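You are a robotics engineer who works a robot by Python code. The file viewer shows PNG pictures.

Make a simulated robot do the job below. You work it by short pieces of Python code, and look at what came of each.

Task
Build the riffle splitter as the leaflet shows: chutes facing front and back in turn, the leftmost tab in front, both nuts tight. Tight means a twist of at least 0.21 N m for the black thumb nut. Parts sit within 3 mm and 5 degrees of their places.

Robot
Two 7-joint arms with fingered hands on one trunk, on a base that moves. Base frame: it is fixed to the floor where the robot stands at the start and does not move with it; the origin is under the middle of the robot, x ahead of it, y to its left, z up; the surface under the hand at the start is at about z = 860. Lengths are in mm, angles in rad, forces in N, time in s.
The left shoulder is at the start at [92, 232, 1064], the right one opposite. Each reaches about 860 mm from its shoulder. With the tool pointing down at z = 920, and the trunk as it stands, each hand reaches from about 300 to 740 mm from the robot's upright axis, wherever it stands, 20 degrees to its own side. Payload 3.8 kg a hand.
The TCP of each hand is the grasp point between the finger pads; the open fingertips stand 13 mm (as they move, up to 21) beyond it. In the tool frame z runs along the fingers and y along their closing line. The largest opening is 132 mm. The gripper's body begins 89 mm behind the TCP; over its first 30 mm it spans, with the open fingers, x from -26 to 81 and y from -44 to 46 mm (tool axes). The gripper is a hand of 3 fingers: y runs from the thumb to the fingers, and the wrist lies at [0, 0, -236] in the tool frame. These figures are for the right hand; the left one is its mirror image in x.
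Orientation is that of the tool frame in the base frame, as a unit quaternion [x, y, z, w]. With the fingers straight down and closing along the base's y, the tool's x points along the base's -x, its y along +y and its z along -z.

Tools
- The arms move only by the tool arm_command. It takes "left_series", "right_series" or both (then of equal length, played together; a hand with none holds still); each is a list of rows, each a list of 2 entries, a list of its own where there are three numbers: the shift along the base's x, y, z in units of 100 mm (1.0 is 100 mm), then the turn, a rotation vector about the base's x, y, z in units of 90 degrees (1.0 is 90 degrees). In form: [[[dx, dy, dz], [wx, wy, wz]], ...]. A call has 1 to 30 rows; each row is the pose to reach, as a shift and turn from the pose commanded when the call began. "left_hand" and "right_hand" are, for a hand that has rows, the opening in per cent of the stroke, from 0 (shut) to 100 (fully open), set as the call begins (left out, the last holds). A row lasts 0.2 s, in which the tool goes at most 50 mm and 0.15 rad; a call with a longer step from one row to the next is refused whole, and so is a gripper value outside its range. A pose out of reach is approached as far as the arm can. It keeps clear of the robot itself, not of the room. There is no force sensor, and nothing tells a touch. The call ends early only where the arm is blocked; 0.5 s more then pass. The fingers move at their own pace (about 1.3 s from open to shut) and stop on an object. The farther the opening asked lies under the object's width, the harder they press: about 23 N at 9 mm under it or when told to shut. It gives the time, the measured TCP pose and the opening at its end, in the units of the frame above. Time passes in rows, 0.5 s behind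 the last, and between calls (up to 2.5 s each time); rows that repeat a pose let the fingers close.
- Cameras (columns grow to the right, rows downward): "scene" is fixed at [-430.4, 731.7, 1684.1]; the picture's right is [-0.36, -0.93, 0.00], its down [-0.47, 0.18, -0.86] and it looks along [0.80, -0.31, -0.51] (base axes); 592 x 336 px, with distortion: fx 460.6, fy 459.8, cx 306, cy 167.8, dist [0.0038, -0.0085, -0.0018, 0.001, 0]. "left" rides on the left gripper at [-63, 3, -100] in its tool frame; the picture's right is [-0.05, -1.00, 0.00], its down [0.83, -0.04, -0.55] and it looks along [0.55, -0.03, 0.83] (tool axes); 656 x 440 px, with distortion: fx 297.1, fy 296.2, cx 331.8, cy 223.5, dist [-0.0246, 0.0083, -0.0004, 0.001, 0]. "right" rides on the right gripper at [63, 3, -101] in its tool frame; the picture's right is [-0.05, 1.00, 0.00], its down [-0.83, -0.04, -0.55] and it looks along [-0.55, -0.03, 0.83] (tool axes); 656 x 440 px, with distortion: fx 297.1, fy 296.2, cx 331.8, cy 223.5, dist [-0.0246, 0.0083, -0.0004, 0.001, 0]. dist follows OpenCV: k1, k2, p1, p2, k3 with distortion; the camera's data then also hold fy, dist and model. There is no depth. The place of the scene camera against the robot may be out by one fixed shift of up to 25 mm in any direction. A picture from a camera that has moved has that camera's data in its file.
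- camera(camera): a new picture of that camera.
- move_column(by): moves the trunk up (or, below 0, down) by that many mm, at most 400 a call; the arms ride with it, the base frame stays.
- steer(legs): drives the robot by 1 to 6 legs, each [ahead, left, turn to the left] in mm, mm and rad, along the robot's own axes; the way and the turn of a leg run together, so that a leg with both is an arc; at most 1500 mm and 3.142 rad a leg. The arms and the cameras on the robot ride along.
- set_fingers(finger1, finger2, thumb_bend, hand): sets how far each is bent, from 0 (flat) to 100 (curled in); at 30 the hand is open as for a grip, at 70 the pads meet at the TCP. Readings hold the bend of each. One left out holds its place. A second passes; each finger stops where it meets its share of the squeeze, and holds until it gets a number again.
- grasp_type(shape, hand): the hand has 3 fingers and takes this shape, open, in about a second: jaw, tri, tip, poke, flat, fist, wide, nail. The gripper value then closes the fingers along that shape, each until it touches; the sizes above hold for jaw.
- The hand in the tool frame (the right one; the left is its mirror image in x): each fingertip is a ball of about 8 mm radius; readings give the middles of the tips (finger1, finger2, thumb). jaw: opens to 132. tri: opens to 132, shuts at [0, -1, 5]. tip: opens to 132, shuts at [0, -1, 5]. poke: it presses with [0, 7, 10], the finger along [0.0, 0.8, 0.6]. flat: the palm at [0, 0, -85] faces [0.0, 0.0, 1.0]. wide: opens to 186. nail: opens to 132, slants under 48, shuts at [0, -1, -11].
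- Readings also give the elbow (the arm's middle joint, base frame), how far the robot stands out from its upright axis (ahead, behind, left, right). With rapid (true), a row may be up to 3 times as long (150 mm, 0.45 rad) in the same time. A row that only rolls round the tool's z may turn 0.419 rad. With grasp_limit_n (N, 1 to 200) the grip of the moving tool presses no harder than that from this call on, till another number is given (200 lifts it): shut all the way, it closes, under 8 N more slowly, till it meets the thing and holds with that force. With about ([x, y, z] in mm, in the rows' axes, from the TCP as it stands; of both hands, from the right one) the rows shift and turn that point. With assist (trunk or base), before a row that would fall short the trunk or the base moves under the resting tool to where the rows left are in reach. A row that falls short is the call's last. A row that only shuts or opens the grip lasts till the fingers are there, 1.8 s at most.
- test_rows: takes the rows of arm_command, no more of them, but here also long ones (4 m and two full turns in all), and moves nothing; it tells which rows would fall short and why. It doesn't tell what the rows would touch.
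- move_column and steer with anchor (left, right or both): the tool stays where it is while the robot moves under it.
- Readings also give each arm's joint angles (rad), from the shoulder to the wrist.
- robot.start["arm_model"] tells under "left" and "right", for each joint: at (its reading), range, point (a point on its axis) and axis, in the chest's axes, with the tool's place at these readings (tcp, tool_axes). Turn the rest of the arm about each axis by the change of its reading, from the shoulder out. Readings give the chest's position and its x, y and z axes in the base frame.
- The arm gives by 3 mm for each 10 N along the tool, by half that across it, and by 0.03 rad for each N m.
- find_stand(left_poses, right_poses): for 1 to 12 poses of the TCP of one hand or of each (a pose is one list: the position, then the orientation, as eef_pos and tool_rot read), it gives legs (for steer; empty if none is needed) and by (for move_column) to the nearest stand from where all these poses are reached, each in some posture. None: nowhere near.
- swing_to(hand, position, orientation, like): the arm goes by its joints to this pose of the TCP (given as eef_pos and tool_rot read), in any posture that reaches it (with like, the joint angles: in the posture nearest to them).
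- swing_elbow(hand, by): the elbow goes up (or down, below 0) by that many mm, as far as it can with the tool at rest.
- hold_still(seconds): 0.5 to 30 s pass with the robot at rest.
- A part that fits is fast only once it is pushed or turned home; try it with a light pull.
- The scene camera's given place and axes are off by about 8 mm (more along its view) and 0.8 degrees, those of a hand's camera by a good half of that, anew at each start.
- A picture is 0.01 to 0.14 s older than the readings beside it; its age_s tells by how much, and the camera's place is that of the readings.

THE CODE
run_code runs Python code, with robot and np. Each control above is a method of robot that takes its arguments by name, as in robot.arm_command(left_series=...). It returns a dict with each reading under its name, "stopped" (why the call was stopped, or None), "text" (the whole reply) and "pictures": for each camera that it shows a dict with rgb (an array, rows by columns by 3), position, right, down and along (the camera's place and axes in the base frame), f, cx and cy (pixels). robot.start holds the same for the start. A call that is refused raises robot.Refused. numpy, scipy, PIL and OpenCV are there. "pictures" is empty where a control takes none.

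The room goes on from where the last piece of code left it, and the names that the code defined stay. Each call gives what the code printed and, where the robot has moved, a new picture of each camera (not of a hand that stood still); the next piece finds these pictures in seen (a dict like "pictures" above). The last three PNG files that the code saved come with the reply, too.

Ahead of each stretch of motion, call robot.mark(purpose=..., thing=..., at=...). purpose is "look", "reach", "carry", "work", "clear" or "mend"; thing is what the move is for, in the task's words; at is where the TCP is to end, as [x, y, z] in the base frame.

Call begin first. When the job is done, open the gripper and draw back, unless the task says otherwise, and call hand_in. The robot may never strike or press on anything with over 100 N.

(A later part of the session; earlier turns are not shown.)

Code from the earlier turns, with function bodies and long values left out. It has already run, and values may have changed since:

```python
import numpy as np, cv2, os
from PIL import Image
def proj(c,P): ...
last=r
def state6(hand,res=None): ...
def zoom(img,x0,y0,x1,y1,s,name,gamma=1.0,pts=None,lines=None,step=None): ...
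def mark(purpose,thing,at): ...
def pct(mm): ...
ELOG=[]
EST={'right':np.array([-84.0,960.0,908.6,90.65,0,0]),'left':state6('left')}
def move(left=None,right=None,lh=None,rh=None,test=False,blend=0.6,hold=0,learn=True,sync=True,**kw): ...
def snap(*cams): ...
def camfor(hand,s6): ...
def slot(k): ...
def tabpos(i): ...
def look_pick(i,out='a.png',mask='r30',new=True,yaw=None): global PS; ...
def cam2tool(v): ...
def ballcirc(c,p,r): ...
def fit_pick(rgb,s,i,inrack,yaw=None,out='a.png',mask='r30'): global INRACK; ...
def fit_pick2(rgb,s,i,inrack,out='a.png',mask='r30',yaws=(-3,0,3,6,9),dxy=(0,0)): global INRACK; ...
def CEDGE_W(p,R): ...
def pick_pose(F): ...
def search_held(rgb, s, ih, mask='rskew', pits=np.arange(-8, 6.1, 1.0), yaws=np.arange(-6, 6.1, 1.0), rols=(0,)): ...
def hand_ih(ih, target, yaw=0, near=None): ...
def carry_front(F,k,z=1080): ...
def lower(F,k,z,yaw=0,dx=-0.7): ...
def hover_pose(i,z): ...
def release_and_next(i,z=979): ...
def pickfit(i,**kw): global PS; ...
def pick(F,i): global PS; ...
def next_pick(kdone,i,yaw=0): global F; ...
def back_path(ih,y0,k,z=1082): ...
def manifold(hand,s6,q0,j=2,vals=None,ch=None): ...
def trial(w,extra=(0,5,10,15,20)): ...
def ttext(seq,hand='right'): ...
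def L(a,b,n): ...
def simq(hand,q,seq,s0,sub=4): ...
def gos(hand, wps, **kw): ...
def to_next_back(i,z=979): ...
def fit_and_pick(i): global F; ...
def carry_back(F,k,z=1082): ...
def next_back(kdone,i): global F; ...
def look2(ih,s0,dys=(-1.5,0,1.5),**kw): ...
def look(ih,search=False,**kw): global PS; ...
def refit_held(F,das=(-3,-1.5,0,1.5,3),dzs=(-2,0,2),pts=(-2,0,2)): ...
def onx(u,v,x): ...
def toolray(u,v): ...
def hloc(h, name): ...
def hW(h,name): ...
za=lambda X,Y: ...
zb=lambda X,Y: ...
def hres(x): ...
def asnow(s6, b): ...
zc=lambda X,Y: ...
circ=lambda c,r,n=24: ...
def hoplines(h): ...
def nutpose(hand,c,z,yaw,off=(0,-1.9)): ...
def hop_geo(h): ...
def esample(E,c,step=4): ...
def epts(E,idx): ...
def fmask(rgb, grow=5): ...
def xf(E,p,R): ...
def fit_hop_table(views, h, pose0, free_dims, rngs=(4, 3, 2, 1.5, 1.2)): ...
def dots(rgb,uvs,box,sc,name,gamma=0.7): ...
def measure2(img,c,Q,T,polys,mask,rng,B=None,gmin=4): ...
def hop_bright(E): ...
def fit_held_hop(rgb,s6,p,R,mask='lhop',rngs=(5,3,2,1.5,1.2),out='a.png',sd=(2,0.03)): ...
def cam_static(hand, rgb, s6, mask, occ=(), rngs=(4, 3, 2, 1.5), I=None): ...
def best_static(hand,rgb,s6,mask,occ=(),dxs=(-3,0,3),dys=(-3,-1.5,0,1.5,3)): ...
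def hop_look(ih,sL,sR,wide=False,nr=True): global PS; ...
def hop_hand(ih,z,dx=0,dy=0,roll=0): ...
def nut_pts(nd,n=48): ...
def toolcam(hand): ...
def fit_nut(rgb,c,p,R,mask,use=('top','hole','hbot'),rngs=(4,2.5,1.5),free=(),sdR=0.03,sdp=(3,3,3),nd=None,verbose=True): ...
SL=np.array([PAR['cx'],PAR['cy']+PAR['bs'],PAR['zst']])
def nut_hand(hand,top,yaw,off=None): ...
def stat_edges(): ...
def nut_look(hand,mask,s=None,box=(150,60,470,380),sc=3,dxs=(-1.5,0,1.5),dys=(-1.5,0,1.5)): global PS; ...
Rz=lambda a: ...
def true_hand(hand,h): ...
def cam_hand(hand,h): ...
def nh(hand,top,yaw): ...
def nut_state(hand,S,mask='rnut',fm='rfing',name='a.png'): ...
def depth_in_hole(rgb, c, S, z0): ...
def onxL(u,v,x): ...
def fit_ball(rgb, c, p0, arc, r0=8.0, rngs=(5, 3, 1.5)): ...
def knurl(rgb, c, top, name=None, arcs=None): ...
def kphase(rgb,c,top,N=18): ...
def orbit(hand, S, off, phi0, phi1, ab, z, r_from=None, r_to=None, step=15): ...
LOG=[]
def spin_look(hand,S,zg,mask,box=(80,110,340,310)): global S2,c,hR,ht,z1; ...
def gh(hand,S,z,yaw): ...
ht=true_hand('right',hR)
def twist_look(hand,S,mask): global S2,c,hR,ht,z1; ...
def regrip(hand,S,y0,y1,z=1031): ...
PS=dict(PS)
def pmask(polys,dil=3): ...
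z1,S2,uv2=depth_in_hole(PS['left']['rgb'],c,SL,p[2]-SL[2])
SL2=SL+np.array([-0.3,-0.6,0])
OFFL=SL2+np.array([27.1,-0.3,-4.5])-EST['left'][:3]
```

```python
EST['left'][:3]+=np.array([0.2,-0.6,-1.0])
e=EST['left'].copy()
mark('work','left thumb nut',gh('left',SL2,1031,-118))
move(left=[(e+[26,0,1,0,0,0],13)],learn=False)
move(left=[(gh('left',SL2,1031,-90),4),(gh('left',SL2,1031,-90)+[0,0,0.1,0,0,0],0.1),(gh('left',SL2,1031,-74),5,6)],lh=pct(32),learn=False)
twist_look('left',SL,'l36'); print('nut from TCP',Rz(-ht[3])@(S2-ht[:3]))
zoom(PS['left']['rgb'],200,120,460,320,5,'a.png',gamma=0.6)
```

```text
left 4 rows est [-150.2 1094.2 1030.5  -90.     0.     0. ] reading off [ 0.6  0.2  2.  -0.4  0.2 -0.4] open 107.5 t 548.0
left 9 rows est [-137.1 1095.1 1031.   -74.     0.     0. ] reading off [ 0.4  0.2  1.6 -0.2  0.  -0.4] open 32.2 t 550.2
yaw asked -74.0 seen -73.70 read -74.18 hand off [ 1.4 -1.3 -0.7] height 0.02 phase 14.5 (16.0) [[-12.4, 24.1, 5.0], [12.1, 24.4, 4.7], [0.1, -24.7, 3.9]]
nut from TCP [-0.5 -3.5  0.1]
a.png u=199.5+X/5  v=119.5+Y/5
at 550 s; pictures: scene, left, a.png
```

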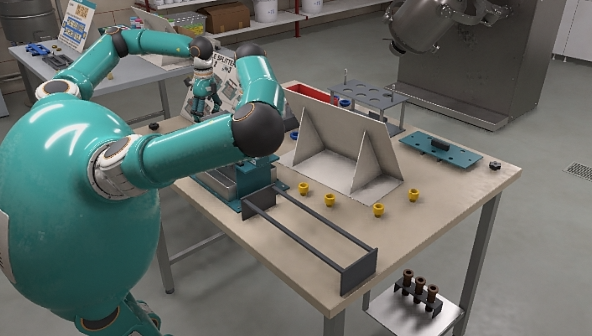

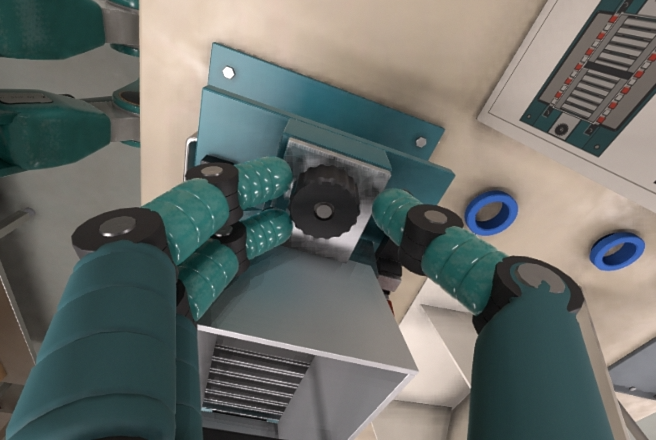

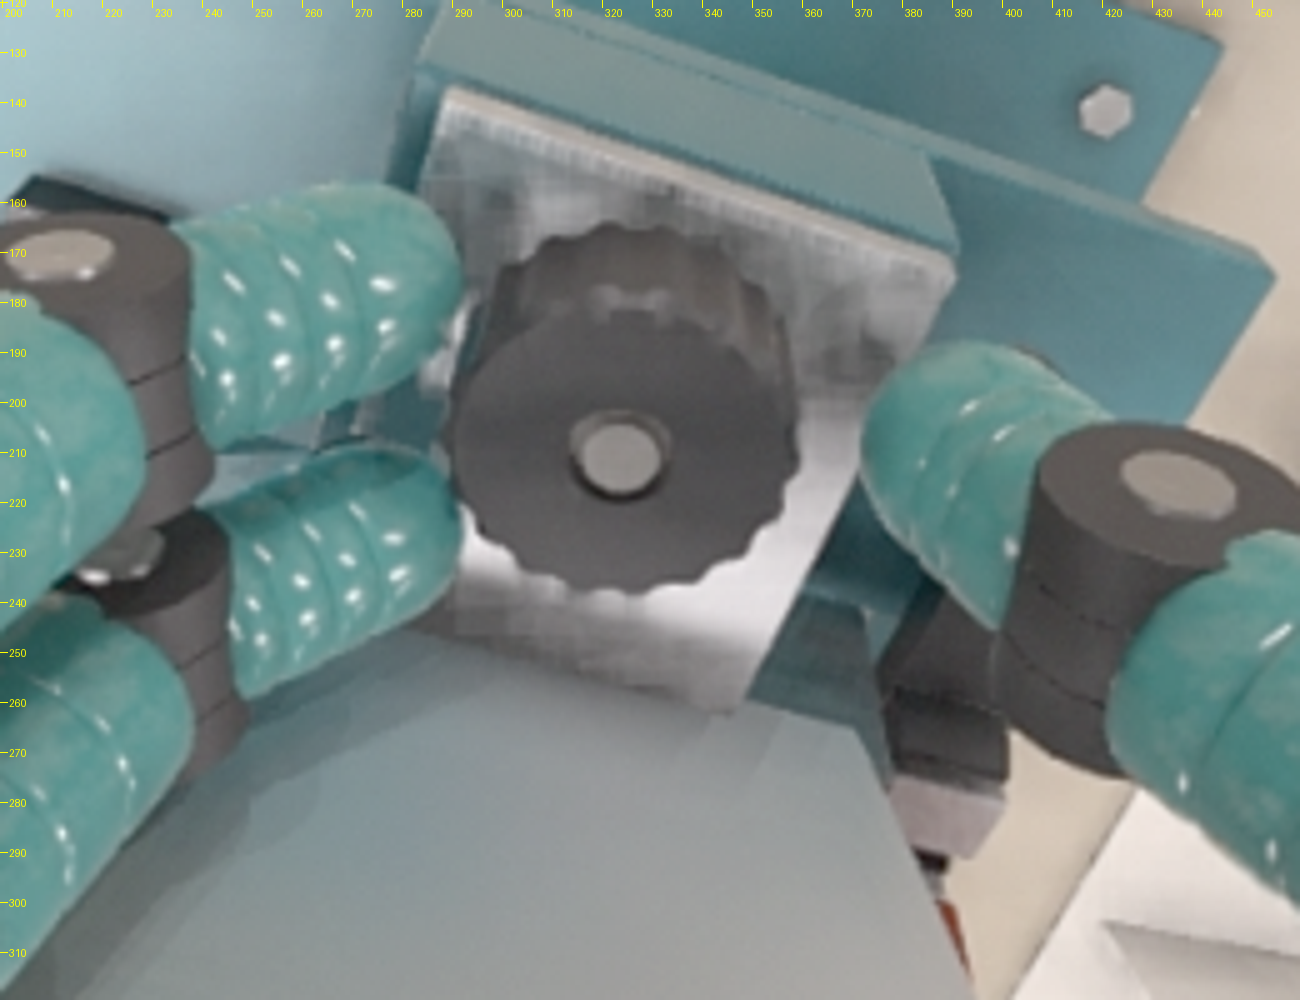

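```python
d=Rz(-74)@np.array([-0.5,-1.2,0]); EST['left'][:3]-=d; EST['left'][2]-=0.3
g=gh('left',SL2,1031,-74)
move(left=[(g,2)],hold=4,lh=0,learn=False,grasp_limit_n=200)
twist_look('left',SL,'lnut')
for y in (-89,-104,-119):
    y0=EST['left'][3]
    move(left=[(gh('left',SL2,1031,(y0+y)/2),5,7.6),(gh('left',SL2,1031,y),5,7.6)],blend=0,learn=False)
    twist_look('left',SL,'lnut')
zoom(PS['left']['rgb'],200,120,460,320,5,'a.png',gamma=0.6)
```

```text
left 6 rows est [-137.1 1095.1 1031.   -74.     0.     0. ] reading off [-0.9  1.7  2.2 -0.2  0.1 -0.7] open 19.9 t 552.2
yaw asked -74.0 seen -73.86 read -74.22 hand off [ 0.3 -1.3 -0.6] height -4.23 phase 12.5 (0.0) [[-11.9, 17.2, 5.2], [12.4, 17.8, 4.6], [-0.2, -17.5, 2.5]]
left 2 rows est [-137.  1094.5 1031.   -89.     0.     0. ] reading off [-0.6  1.3  1.7  0.3 -0.3 -0.2] open 19.7 t 553.1
yaw asked -89.0 seen -88.89 read -88.65 hand off [0.2 0.7 0.7] height -0.02 phase 11.7 (12.9) [[-11.9, 17.2, 5.2], [12.4, 17.8, 4.6], [-0.2, -17.5, 2.5]]
left 2 rows est [-137.1 1094.  1031.  -104.     0.     0. ] reading off [-0.7 -1.9  2.   0.1  0.3 -0. ] open 19.3 t 553.9
yaw asked -104.0 seen -104.02 read -103.92 hand off [-0.5 -1.6  1.3] height -0.07 phase 8.8 (16.9) [[-11.9, 17.9, 4.2], [12.1, 16.6, 5.4], [-0.2, -17.5, 2.5]]
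left 2 rows est [-137.3 1093.4 1031.  -119.     0.     0. ] reading off [-2.2 -3.6  3.   0.5  0.6 -0.1] open 18.8 t 554.7
yaw asked -119.0 seen -118.57 read -118.48 hand off [-1.1 -3.  -0.7] height -0.13 phase 8.0 (13.6) [[-11.7, 18.3, 5.0], [12.1, 13.7, 4.1], [-0.2, -17.5, 2.5]]
a.png u=199.5+X/5  v=119.5+Y/5
at 555 s; pictures: scene, left, a.png
```

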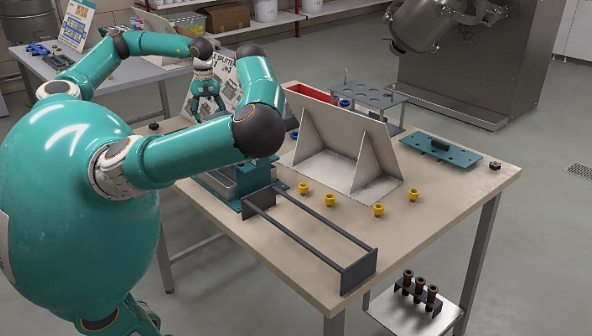

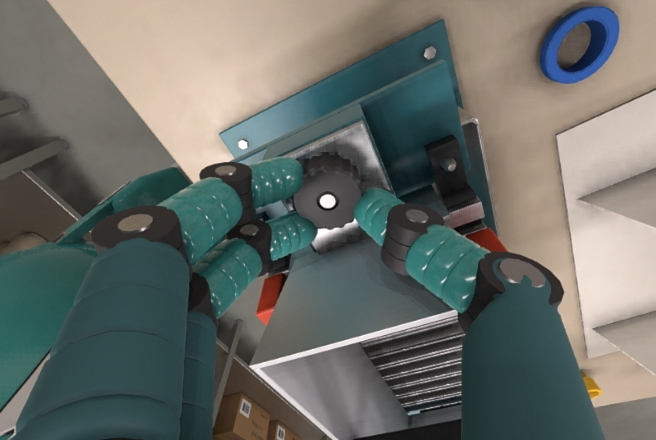

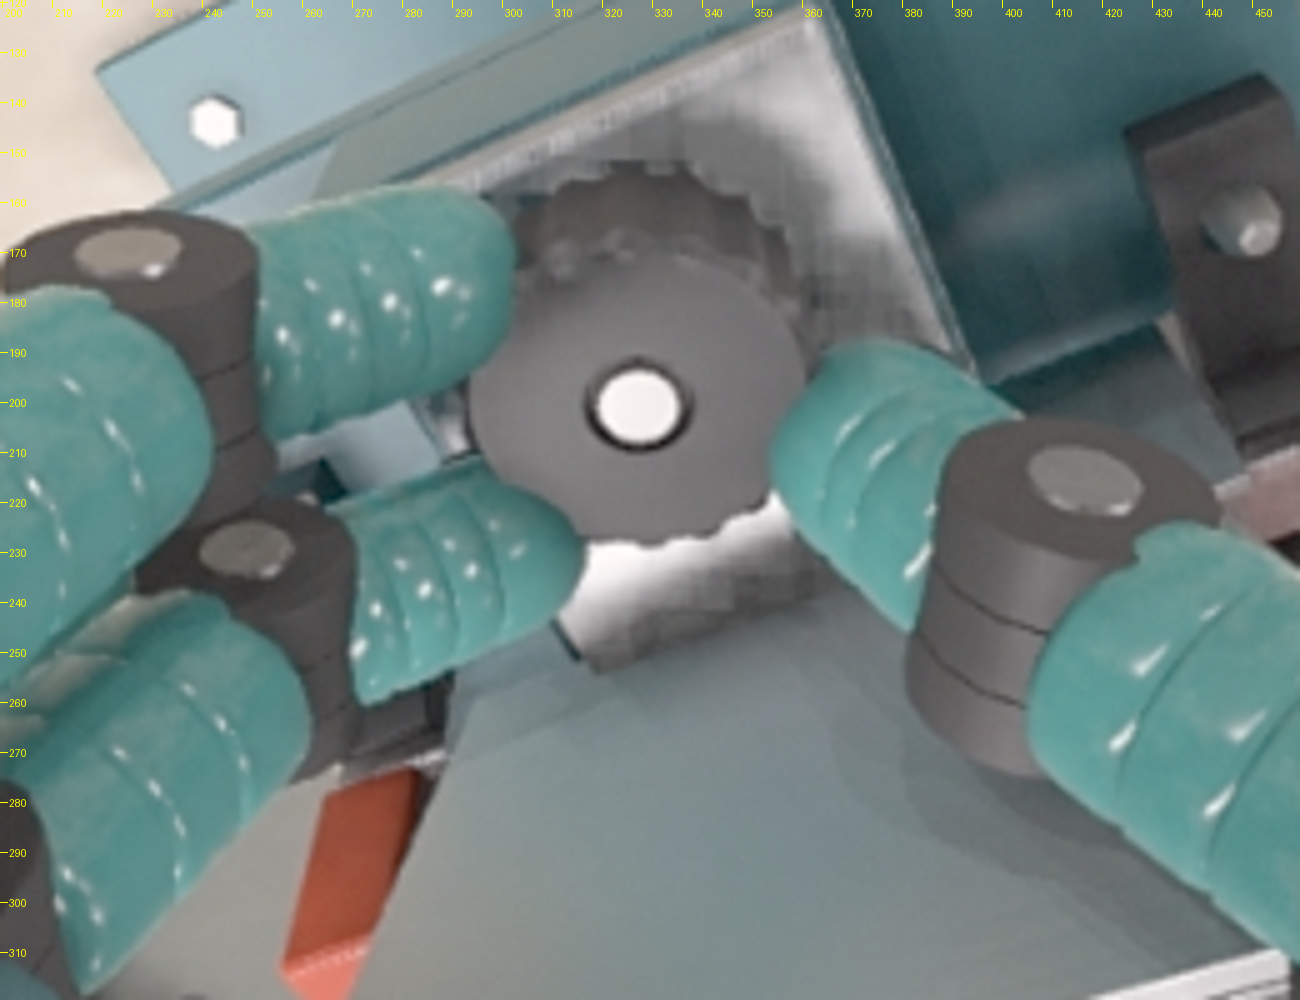

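```python
for i,(hd,rg,cc,z,ph) in enumerate(LOG):
    a=np.degrees(np.arctan2(cc['along'][1],cc['along'][0]))
    print(i,hd,'view %.0f'%a,'height %.2f'%z,'phase %.1f (%.1f)'%ph)
for hd,est,e in ELOG[-45:]:
    if abs(est[2]-1031)<1.5: print(hd,np.round(est[:4],1),np.round(e,2))
```

```text
0 right view 87 height 3.50 phase 9.5 (4.9)
1 right view 87 height 0.25 phase 13.3 (3.2)
2 right view 87 height 0.06 phase 6.5 (6.6)
3 right view 114 height -0.10 phase 6.3 (17.2)
4 right view 100 height -0.08 phase 18.3 (20.4)
5 right view 85 height 0.06 phase 9.1 (14.4)
6 right view 70 height -0.01 phase 3.2 (4.2)
7 right view 114 height -0.04 phase 3.2 (18.4)
8 right view 100 height -0.06 phase 2.8 (18.9)
9 right view 85 height 4.39 phase 4.2 (12.5)
10 right view 70 height -4.28 phase 1.4 (0.1)
11 right view 92 height 0.01 phase 3.2 (17.7)
12 left view -87 height 4.80 phase 2.8 (3.0)
13 left view -86 height 2.58 phase 17.8 (3.2)
14 left view -86 height 0.31 phase 16.2 (5.9)
15 left view -87 height 0.08 phase 14.7 (9.3)
16 left view -71 height 0.02 phase 14.5 (16.0)
17 left view -71 height -4.23 phase 12.5 (0.0)
18 left view -86 height -0.02 phase 11.7 (12.9)
19 left view -101 height -0.07 phase 8.8 (16.9)
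20 left view -115 height -0.13 phase 8.0 (13.6)
right [-175.   822.6 1030.3   90. ] [-1.6 -0.9  3.3 -0.4 -0.1  0. ]
right [-183.1  822.4 1031.1   90. ] [ 0.5  0.9  3.3 -0.3  0.1 -0. ]
right [-185.4  822.4 1030.3   90. ] [ 1.6  0.1  5.1 -0.2  0.1 -0.2]
right [-185.4  822.4 1030.1   90. ] [-0.2 -0.9  3.4 -0.3  0.1 -0.1]
right [-185.4  822.4 1029.9   90. ] [ 1.1 -0.2  2.6  0.1  0.2 -0.3]
right [-159.4  822.4 1030.9   90. ] [-0.9 -0.2  2.  -0.4 -0.1  0.1]
right [-137.1  823.9 1031.   117. ] [-2.2 -1.2  3.7 -0.6  0.1  0.1]
right [-136.8  823.4 1031.   102. ] [-1.5 -0.5  3.2  0.2  0.2  0.2]
right [-136.7  822.8 1031.    87. ] [-1.6 -0.6  3.2  0.3 -0.1 -0.1]
right [-136.7  822.2 1031.    72. ] [-1.5 -3.   2.5  0.3 -0.2  0.3]
right [-137.1  823.9 1031.   117. ] [-1.6 -1.4  3.5 -0.4  0.1 -0.1]
right [-136.8  823.4 1031.   102. ] [-0.1  0.1  4.4  0.4  0.1 -0. ]
right [-136.7  822.8 1031.    87. ] [-1.5 -3.3  3.1  0.3 -0.1 -0.1]
right [-136.7  822.2 1031.    72. ] [-2.8 -5.9  3.   0.2 -0.3  0.2]
right [-136.7  823.1 1031.5   95. ] [-1.4  0.3  4.3 -0.1 -0.1  0. ]
left [-175.3 1094.5 1030.3  -90. ] [ 2.  -1.1  0.8 -0.4  0.1 -0.5]
left [-185.4 1094.8 1030.3  -90. ] [ 1.9  1.9  0.8 -0.1 -0.1 -0.3]
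left [-185.4 1094.8 1030.4  -90. ] [ 1.6  1.3  0.2 -0.1  0.1 -0.4]
left [-176.4 1094.8 1030.5  -90. ] [ 0.6 -0.2  0.7 -0.4  0.  -0.5]
left [-150.2 1094.2 1030.5  -90. ] [ 0.6  0.2  2.  -0.4  0.2 -0.4]
left [-137.1 1095.1 1031.   -74. ] [ 0.4  0.2  1.6 -0.2  0.  -0.4]
left [-137.1 1095.1 1031.   -74. ] [-0.9  1.7  2.2 -0.2  0.1 -0.7]
left [-137.  1094.5 1031.   -89. ] [-0.6  1.3  1.7  0.3 -0.3 -0.2]
left [-137.1 1094.  1031.  -104. ] [-0.7 -1.9  2.   0.1  0.3 -0. ]
left [-137.3 1093.4 1031.  -119. ] [-2.2 -3.6  3.   0.5  0.6 -0.1]
at 555 s; pictures: none, as the robot has not moved
```

```python
print('after closing',kphase(LOG[17][1],LOG[17][2],SL+[-0.3,-0.7,0]))
regrip('left',SL2,-119,-74)
twist_look('left',SL,'l36'); print('nut from TCP',Rz(-ht[3])@(S2-ht[:3]))
```

```text
after closing (np.float64(12.781556943851825), np.float64(0.7139728116078238))
left 9 rows est [-137.1 1095.1 1031.   -74.     0.     0. ] reading off [-1.4  1.2  2.  -0.2  0.  -0.3] open 31.8 t 557.7
yaw asked -74.0 seen -74.10 read -74.18 hand off [-0.3  0.9  1.2] height 0.09 phase 9.0 (15.3) [[-11.9, 24.0, 4.7], [11.8, 24.3, 5.0], [0.6, -25.2, 4.6]]
nut from TCP [ 0.9 -2.1 -1.9]
at 558 s; pictures: scene, left
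```

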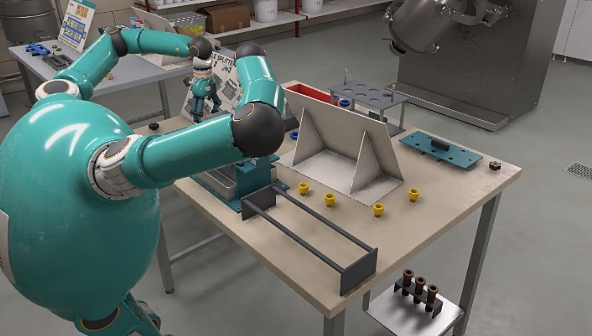

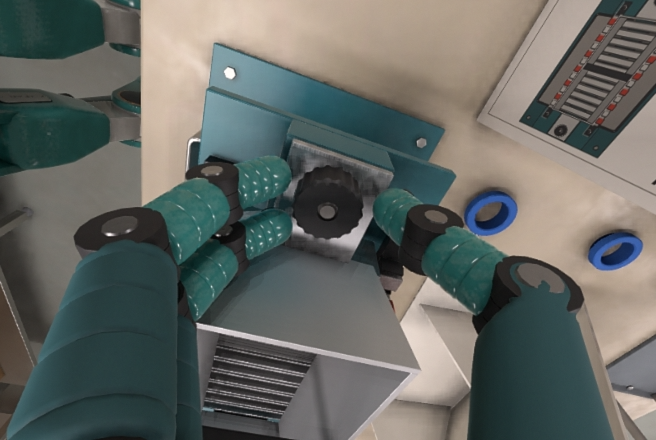

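```python
d=Rz(-74)@np.array([0.5,0.1,0]); EST['left'][:3]-=d; EST['left'][2]+=0.6
g=gh('left',SL2,1031,-74)
move(left=[(g,2)],hold=4,lh=0,learn=False,grasp_limit_n=200)
twist_look('left',SL,'lnut')
for y in (-89,-104,-119):
    y0=EST['left'][3]
    move(left=[(gh('left',SL2,1031,(y0+y)/2),5,7.6),(gh('left',SL2,1031,y),5,7.6)],blend=0,learn=False)
    twist_look('left',SL,'lnut')
ims=[Image.fromarray((255*(LOG[i][1][150:260,260:390]/255.)**0.55).astype(np.uint8)).resize((390,330),Image.BICUBIC) for i in (16,17,18,19,20,21,22,23,24,25)]
sheet=Image.new('RGB',(390*5,660))
for k,im in enumerate(ims): sheet.paste(im,(390*(k%5),330*(k//5)))
sheet.save('a.png')
```

```text
left 6 rows est [-137.1 1095.1 1031.   -74.     0.     0. ] reading off [-1.4  2.1  1.7 -0.2  0.  -0.4] open 18.9 t 559.8
yaw asked -74.0 seen -73.79 read -74.18 hand off [ 0.3 -1.2 -0.5] height -3.54 phase 14.8 (0.1) [[-12.1, 16.4, 5.6], [12.9, 18.3, 5.1], [-0.5, -16.5, 4.1]]
left 2 rows est [-137.  1094.5 1031.   -89.     0.     0. ] reading off [-0.4  1.8  1.2 -0.   0.1 -0.5] open 18.2 t 560.6
yaw asked -89.0 seen -88.63 read -89.01 hand off [ 1.  -1.9 -0.6] height -0.14 phase 9.5 (11.0) [[-12.2, 17.7, 5.5], [11.9, 16.5, 4.5], [-0.5, -16.5, 4.1]]
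left 2 rows est [-137.1 1094.  1031.  -104.     0.     0. ] reading off [-2.2 -2.5  2.7  0.1  0.1 -0.2] open 18.1 t 561.6
yaw asked -104.0 seen -103.87 read -103.92 hand off [-0.1 -1.9 -1. ] height -0.14 phase 9.4 (18.2) [[-11.8, 18.3, 5.3], [11.5, 14.5, 4.2], [-0.5, -16.5, 4.1]]
left 2 rows est [-137.3 1093.4 1031.  -119.     0.     0. ] reading off [-3.3 -4.   2.6  0.9  0.9  0.1] open 17.8 t 562.3
yaw asked -119.0 seen -118.94 read -118.14 hand off [-1.6 -3.4 -0.5] height -0.22 phase 7.4 (18.0) [[-11.7, 18.9, 5.5], [12.7, 12.1, 4.0], [-0.5, -16.5, 4.1]]
at 562 s; pictures: scene, left, a.png
```

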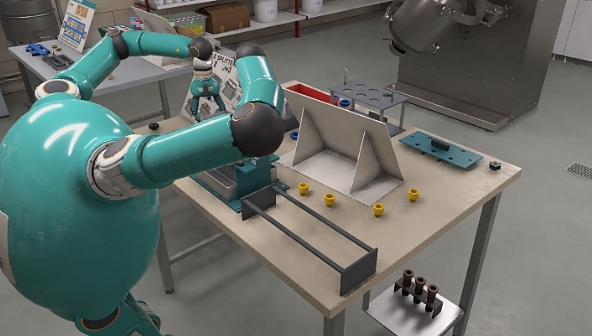

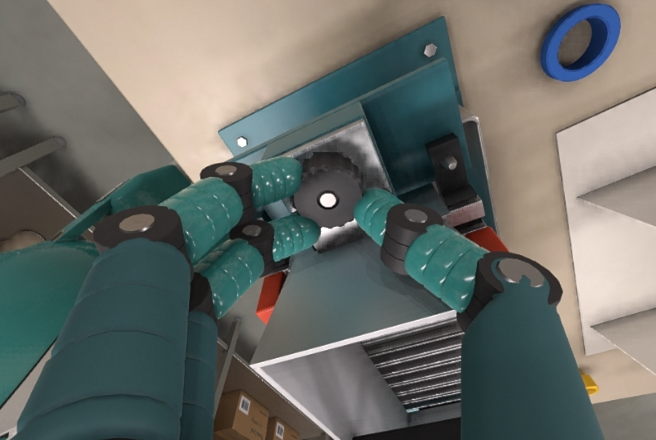

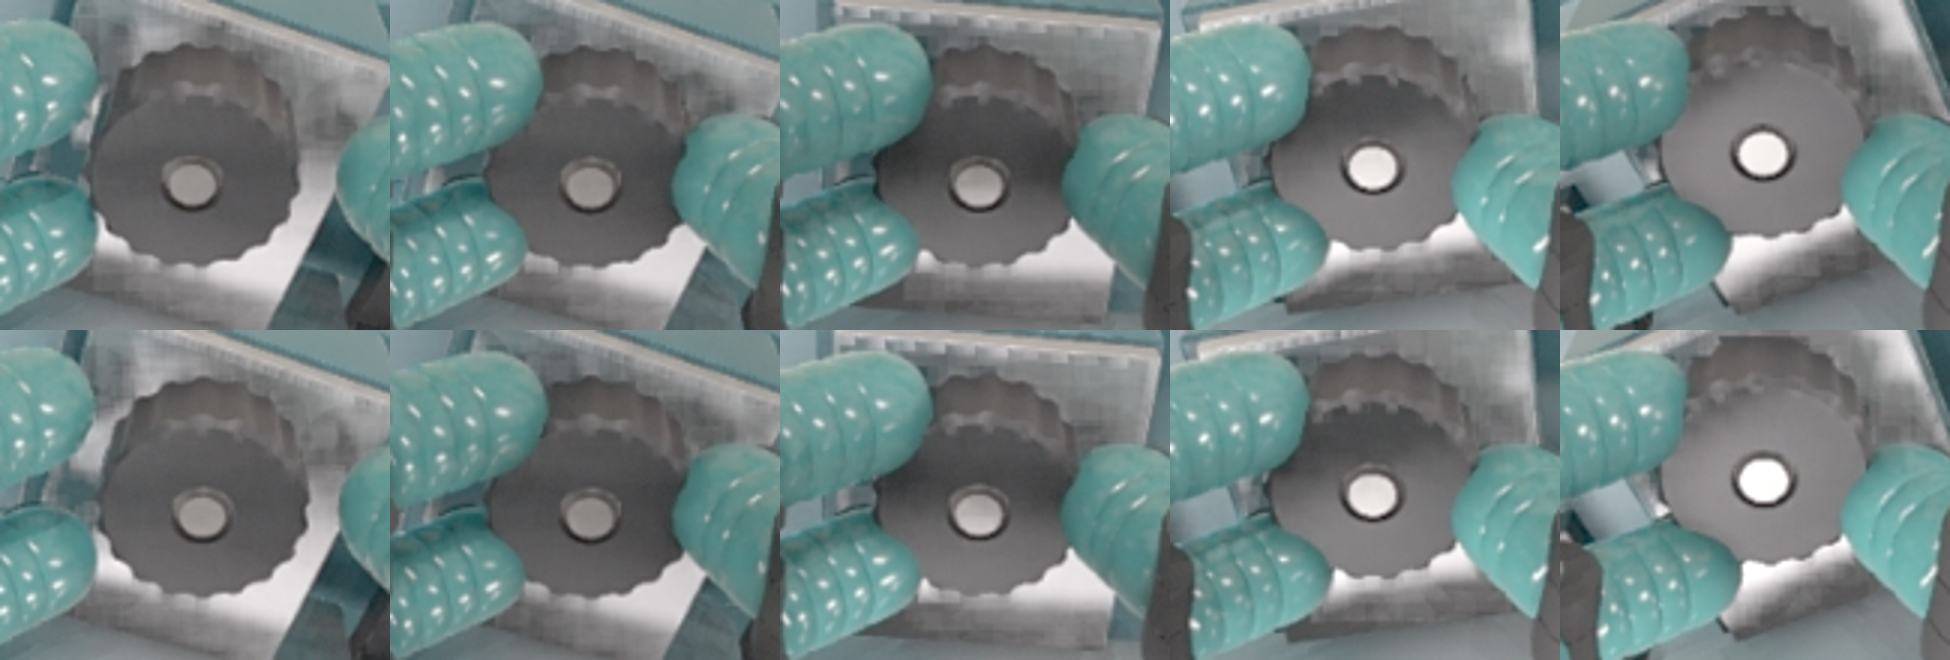

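```python
def rel_nut(rgb):
    ct=toolcam('left'); return fit_nut(rgb,ct,np.array([-4.3,-2.3,-0.5]),np.eye(3),'lfing',use=('hole',),sdp=(3,3,0.02),sdR=0.002,rngs=(5,3,1.5),verbose=False)[0]
r0=state6('left'); A0=PS['left']['rgb'].copy(); h0=ht.copy()
e=EST['left'].copy()
mark('work','left thumb nut',e+[0,0,9,0,0,0])
move(left=[(e+[0,0,9,0,0,0],3)],learn=False,blend=0)
r1=state6('left'); print('reading moved',r1-r0,last['left_fingertips'])
PS.update(snap('left')); A1=PS['left']['rgb'].copy()
_,h1,Q=best_static('left',A1,h0+[0,0,1,0,0,0],'lnut',dxs=(-1,1),dys=(-1,1)); print('camera moved',h1-h0)
sheet=Image.new('RGB',(1300,550))
for k,A in enumerate((A0,A1)): sheet.paste(Image.fromarray((255*(A[150:260,260:390]/255.)**0.55).astype(np.uint8)).resize((650,550),Image.BICUBIC),(650*k,0))
sheet.save('a.png')
```

```text
left 3 rows est [-137.3 1093.4 1040.  -119.     0.     0. ] reading off [-3.2 -5.9 -5.7  0.5  0.8 -0.2] open 17.0 t 563.2
reading moved [ 0.1 -2.   0.7 -0.3 -0.1 -0.2] [[-11.7, 18.9, 5.5], [12.7, 12.1, 4.0], [-0.5, -16.5, 4.1]]
left [(263, [-0.5, -1.1, 0.5]), (263, [-1.7, -1.4, -0.0])] -> [-139.37, 1088.86, 1032.02, -119.45, -0.4, -0.7]
camera moved [-0.5 -1.1  1.5 -0.5 -0.2 -0.1]
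at 563 s; pictures: scene, a.png
```

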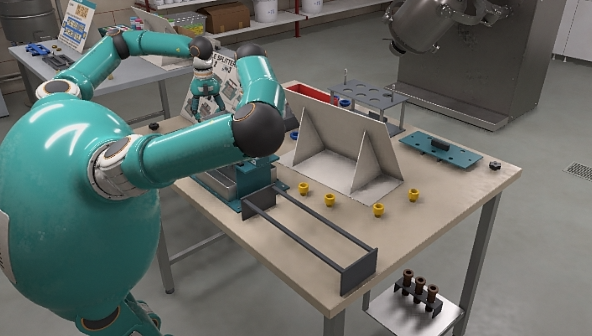

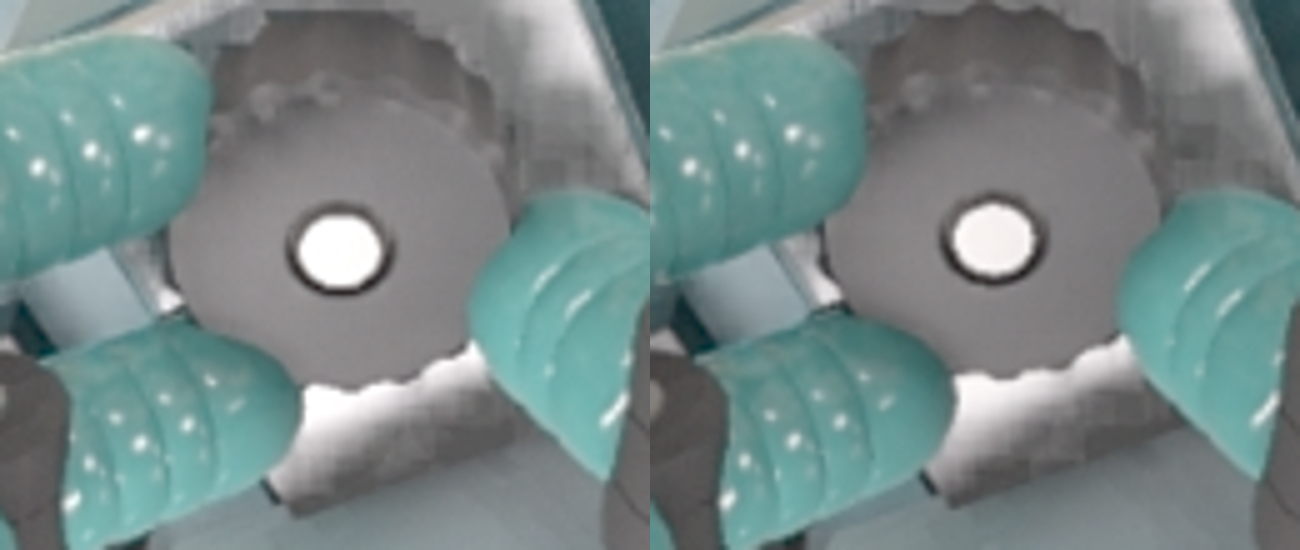

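```python
e=EST['left'].copy()
tgt=np.array([-215,1235,1135,-100,0,0.])
mark('clear','left thumb nut',tgt)
move(left=[(e+[0,0,0.3,0,0,0],0.15),(e+[0,2,12,2,0,0],6),(e+[-1,8,38,6,0,0],14),(np.array([-160,1150,1110,-106,0,0.]),35),(tgt,40)],lh=pct(34),learn=False)
PS.update(snap('left','right','scene'))
Image.fromarray(PS['left']['rgb']).resize((1312,880),Image.BICUBIC).save('a.png')
Image.fromarray(PS['right']['rgb']).resize((1312,880),Image.BICUBIC).save('b.png')
```

```text
left 12 rows est [-215. 1235. 1135. -100.    0.    0.] reading off [-1.1  0.8  1.6 -0.5 -0.  -0.2] open 33.8 t 566.8
at 567 s; pictures: scene, left, a.png, b.png
```

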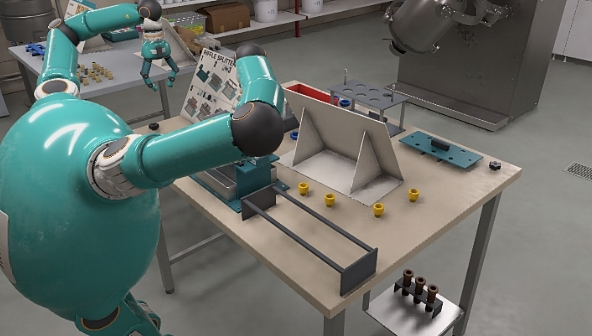

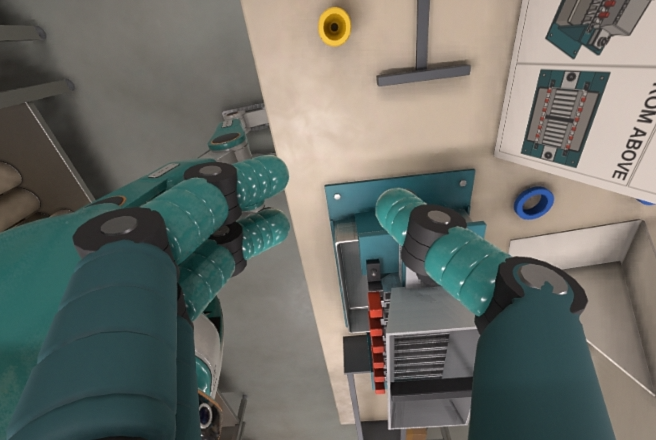

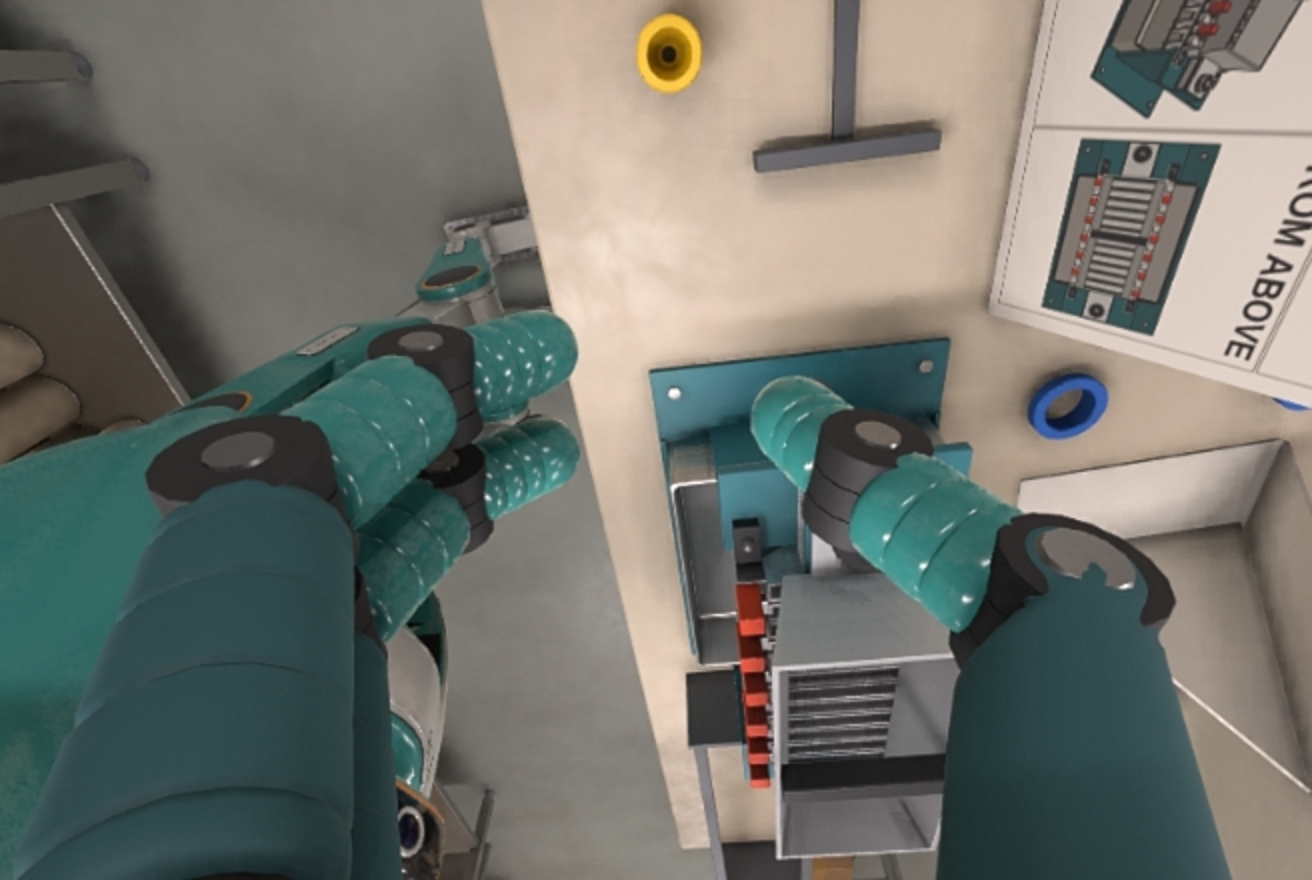

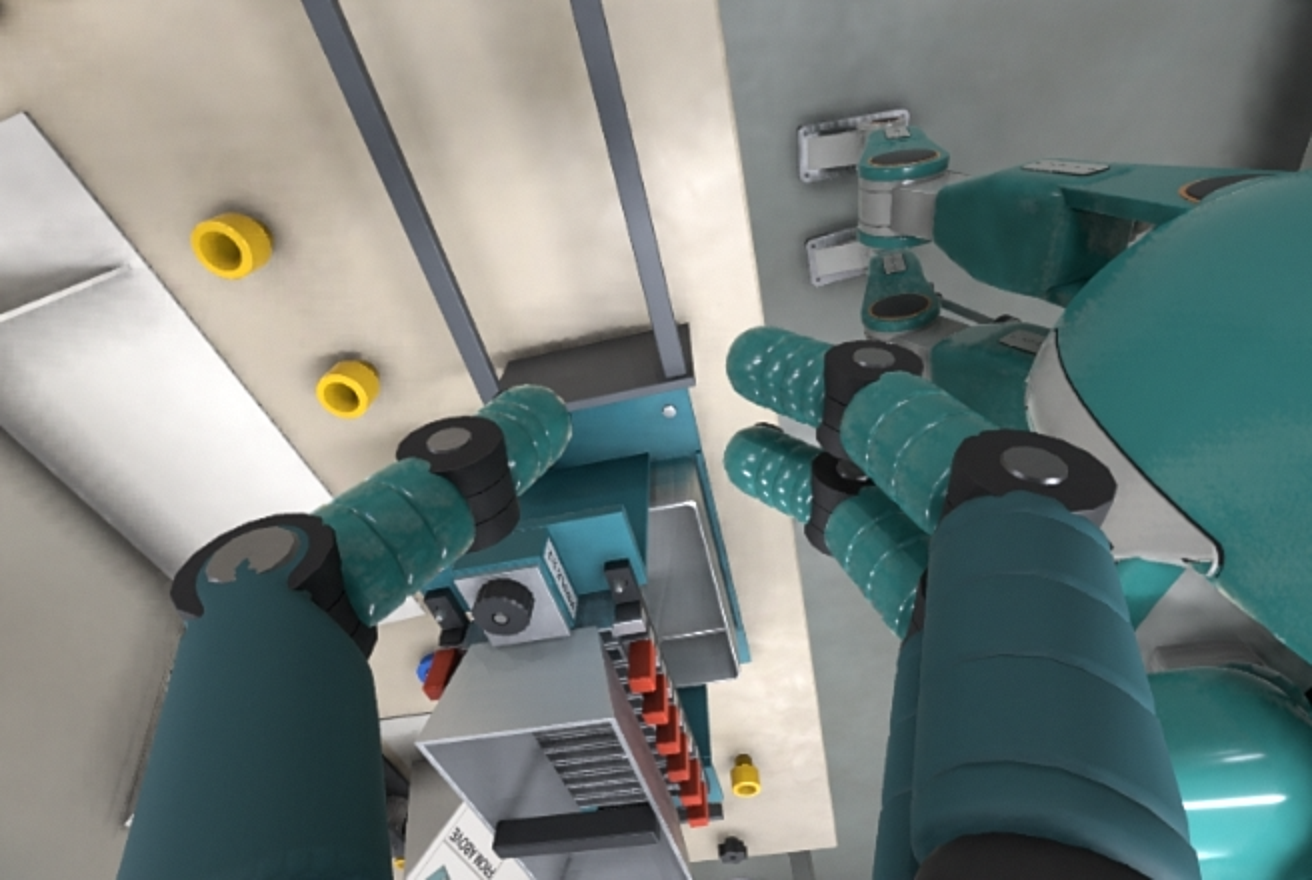

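```python
out=[]
for hd,m,box in (('left','l36',(300,160,520,440)),('right','r30',(180,160,400,440))):
    s=state6(hd); _,h,Q=best_static(hd,PS[hd]['rgb'],s,m,dxs=(-2,0,2),dys=(-2,0,2)); c=camfor(hd,h)
    dots(PS[hd]['rgb'],[(proj(c,Q),(255,255,0))],box,4,hd+'.png',gamma=0.7); out.append(Image.open(hd+'.png'))
sheet=Image.new('RGB',(880*2,1120)); sheet.paste(out[0],(0,0)); sheet.paste(out[1],(880,0)); sheet.save('a.png')
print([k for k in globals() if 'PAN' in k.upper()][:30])
print(last['left_opening'],last['right_opening'])
```

```text
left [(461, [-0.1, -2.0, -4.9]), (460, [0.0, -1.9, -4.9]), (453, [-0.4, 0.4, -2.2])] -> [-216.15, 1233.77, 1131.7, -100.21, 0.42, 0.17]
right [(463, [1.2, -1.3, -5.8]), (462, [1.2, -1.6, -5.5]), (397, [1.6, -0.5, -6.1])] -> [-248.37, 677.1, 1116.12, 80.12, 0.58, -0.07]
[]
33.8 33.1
at 567 s; pictures: left.png, right.png, a.png
```

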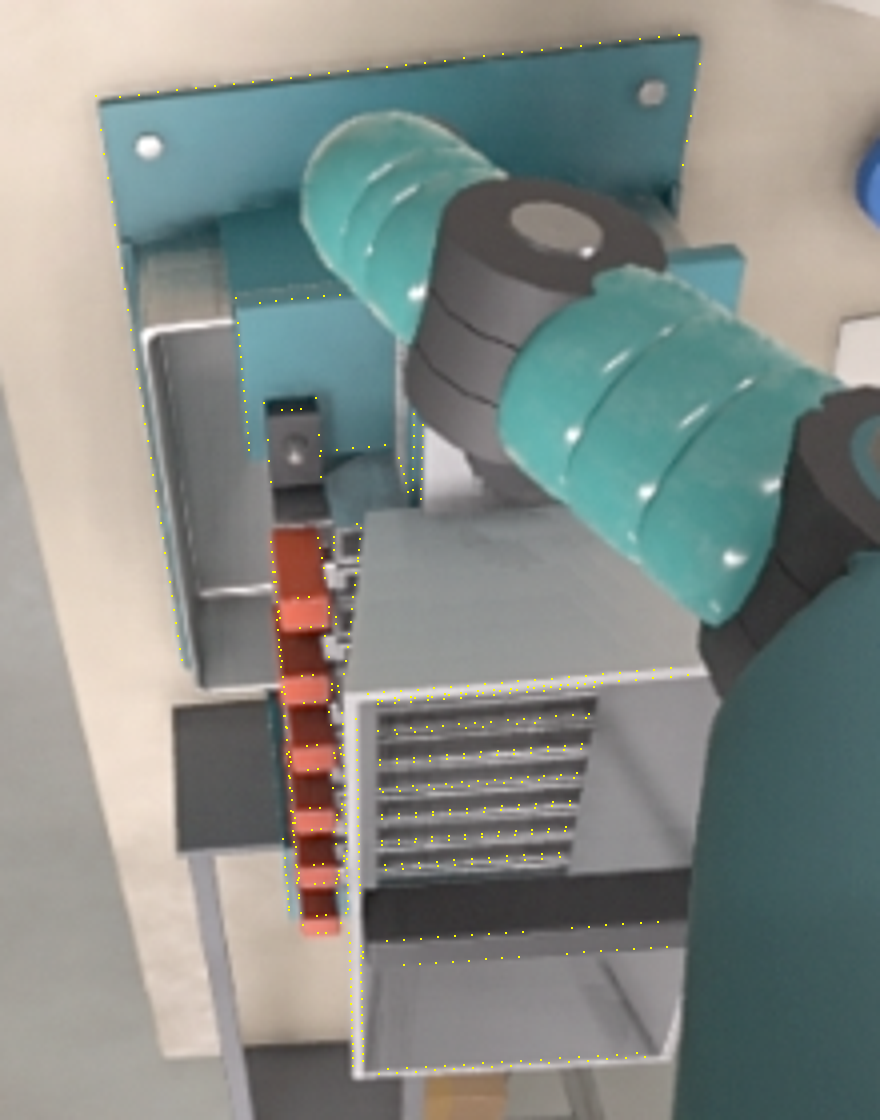

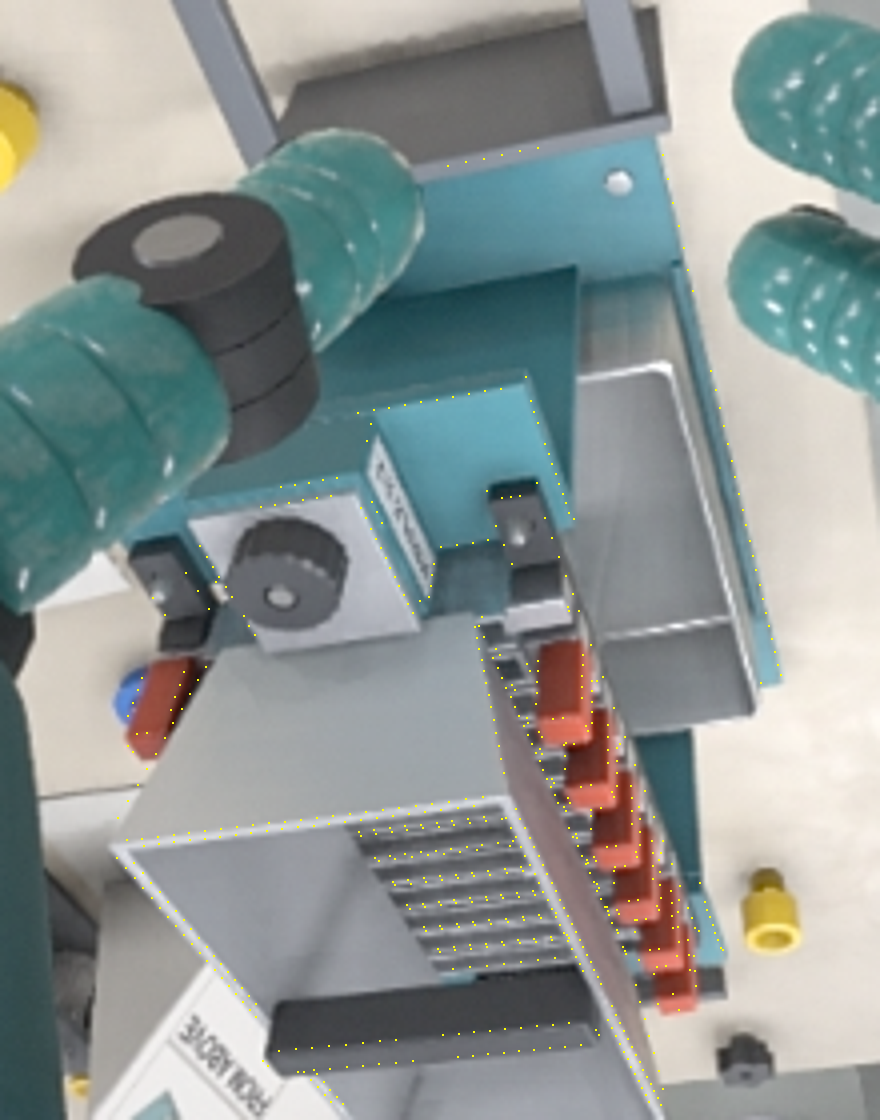

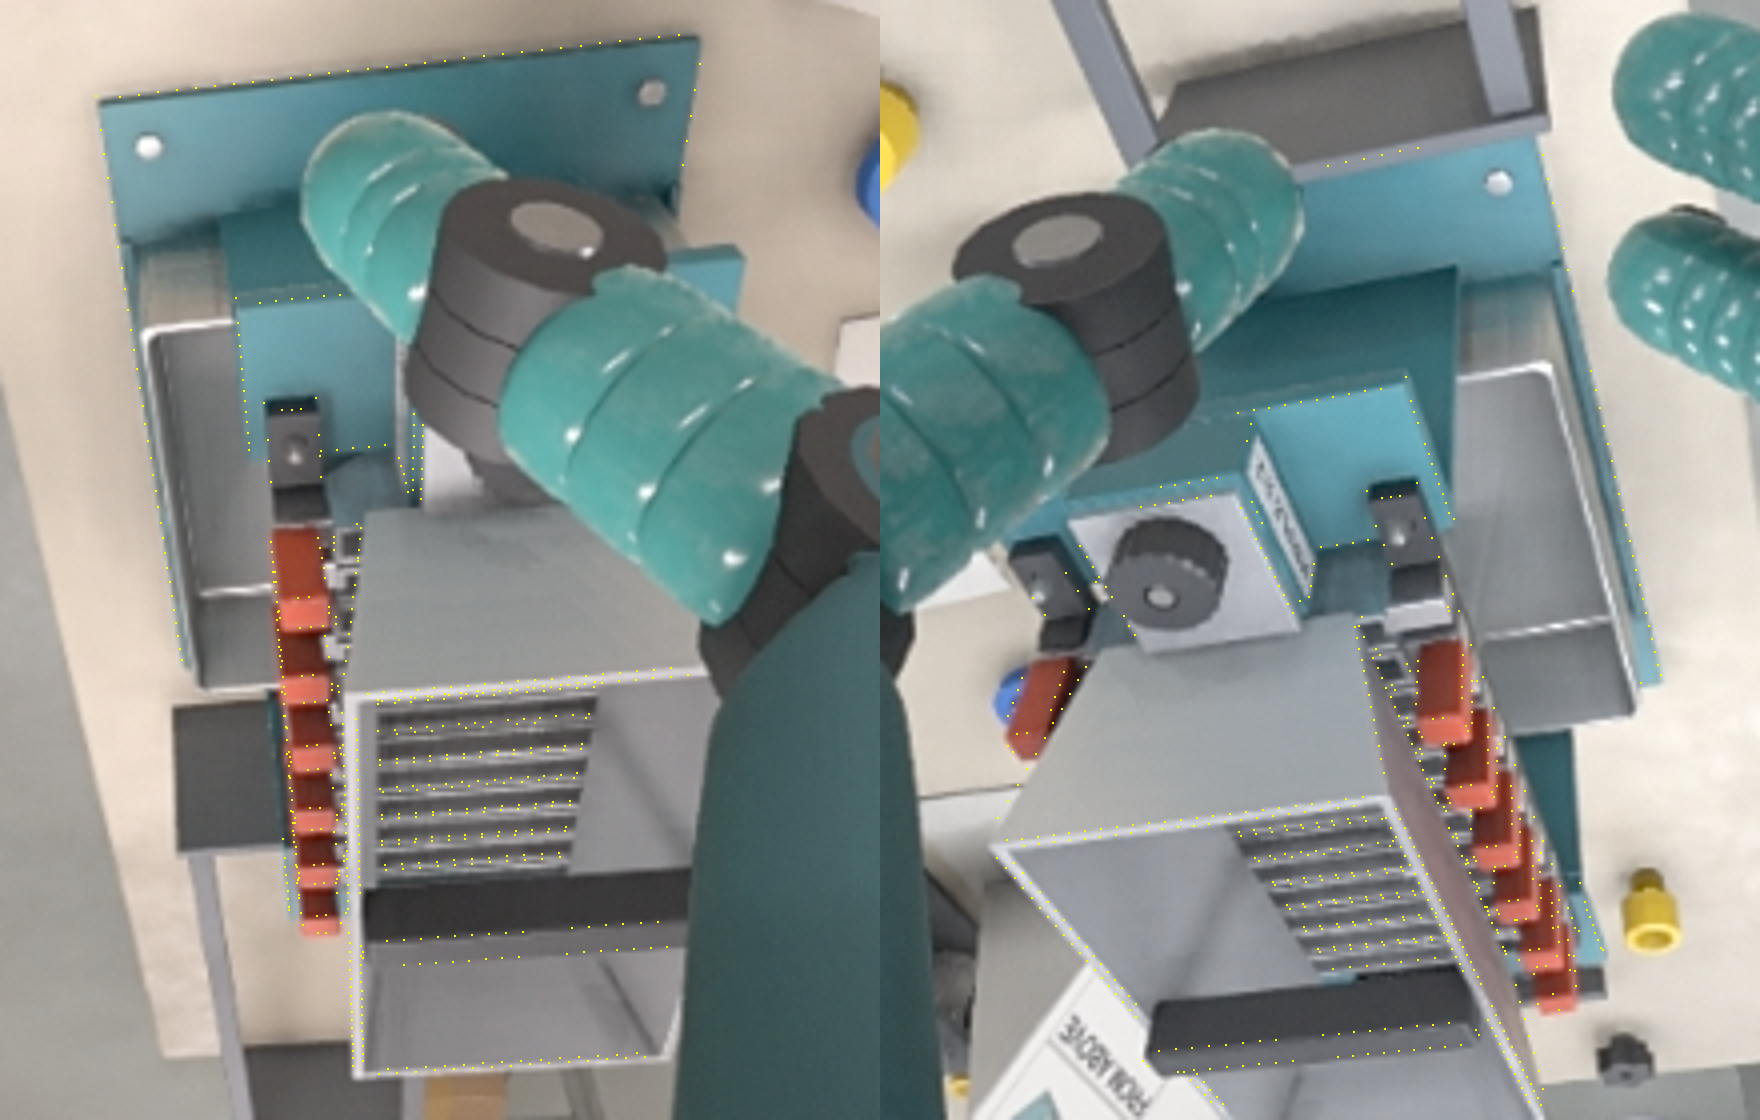

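Request:
hand_in()

```text
Handed in.
```

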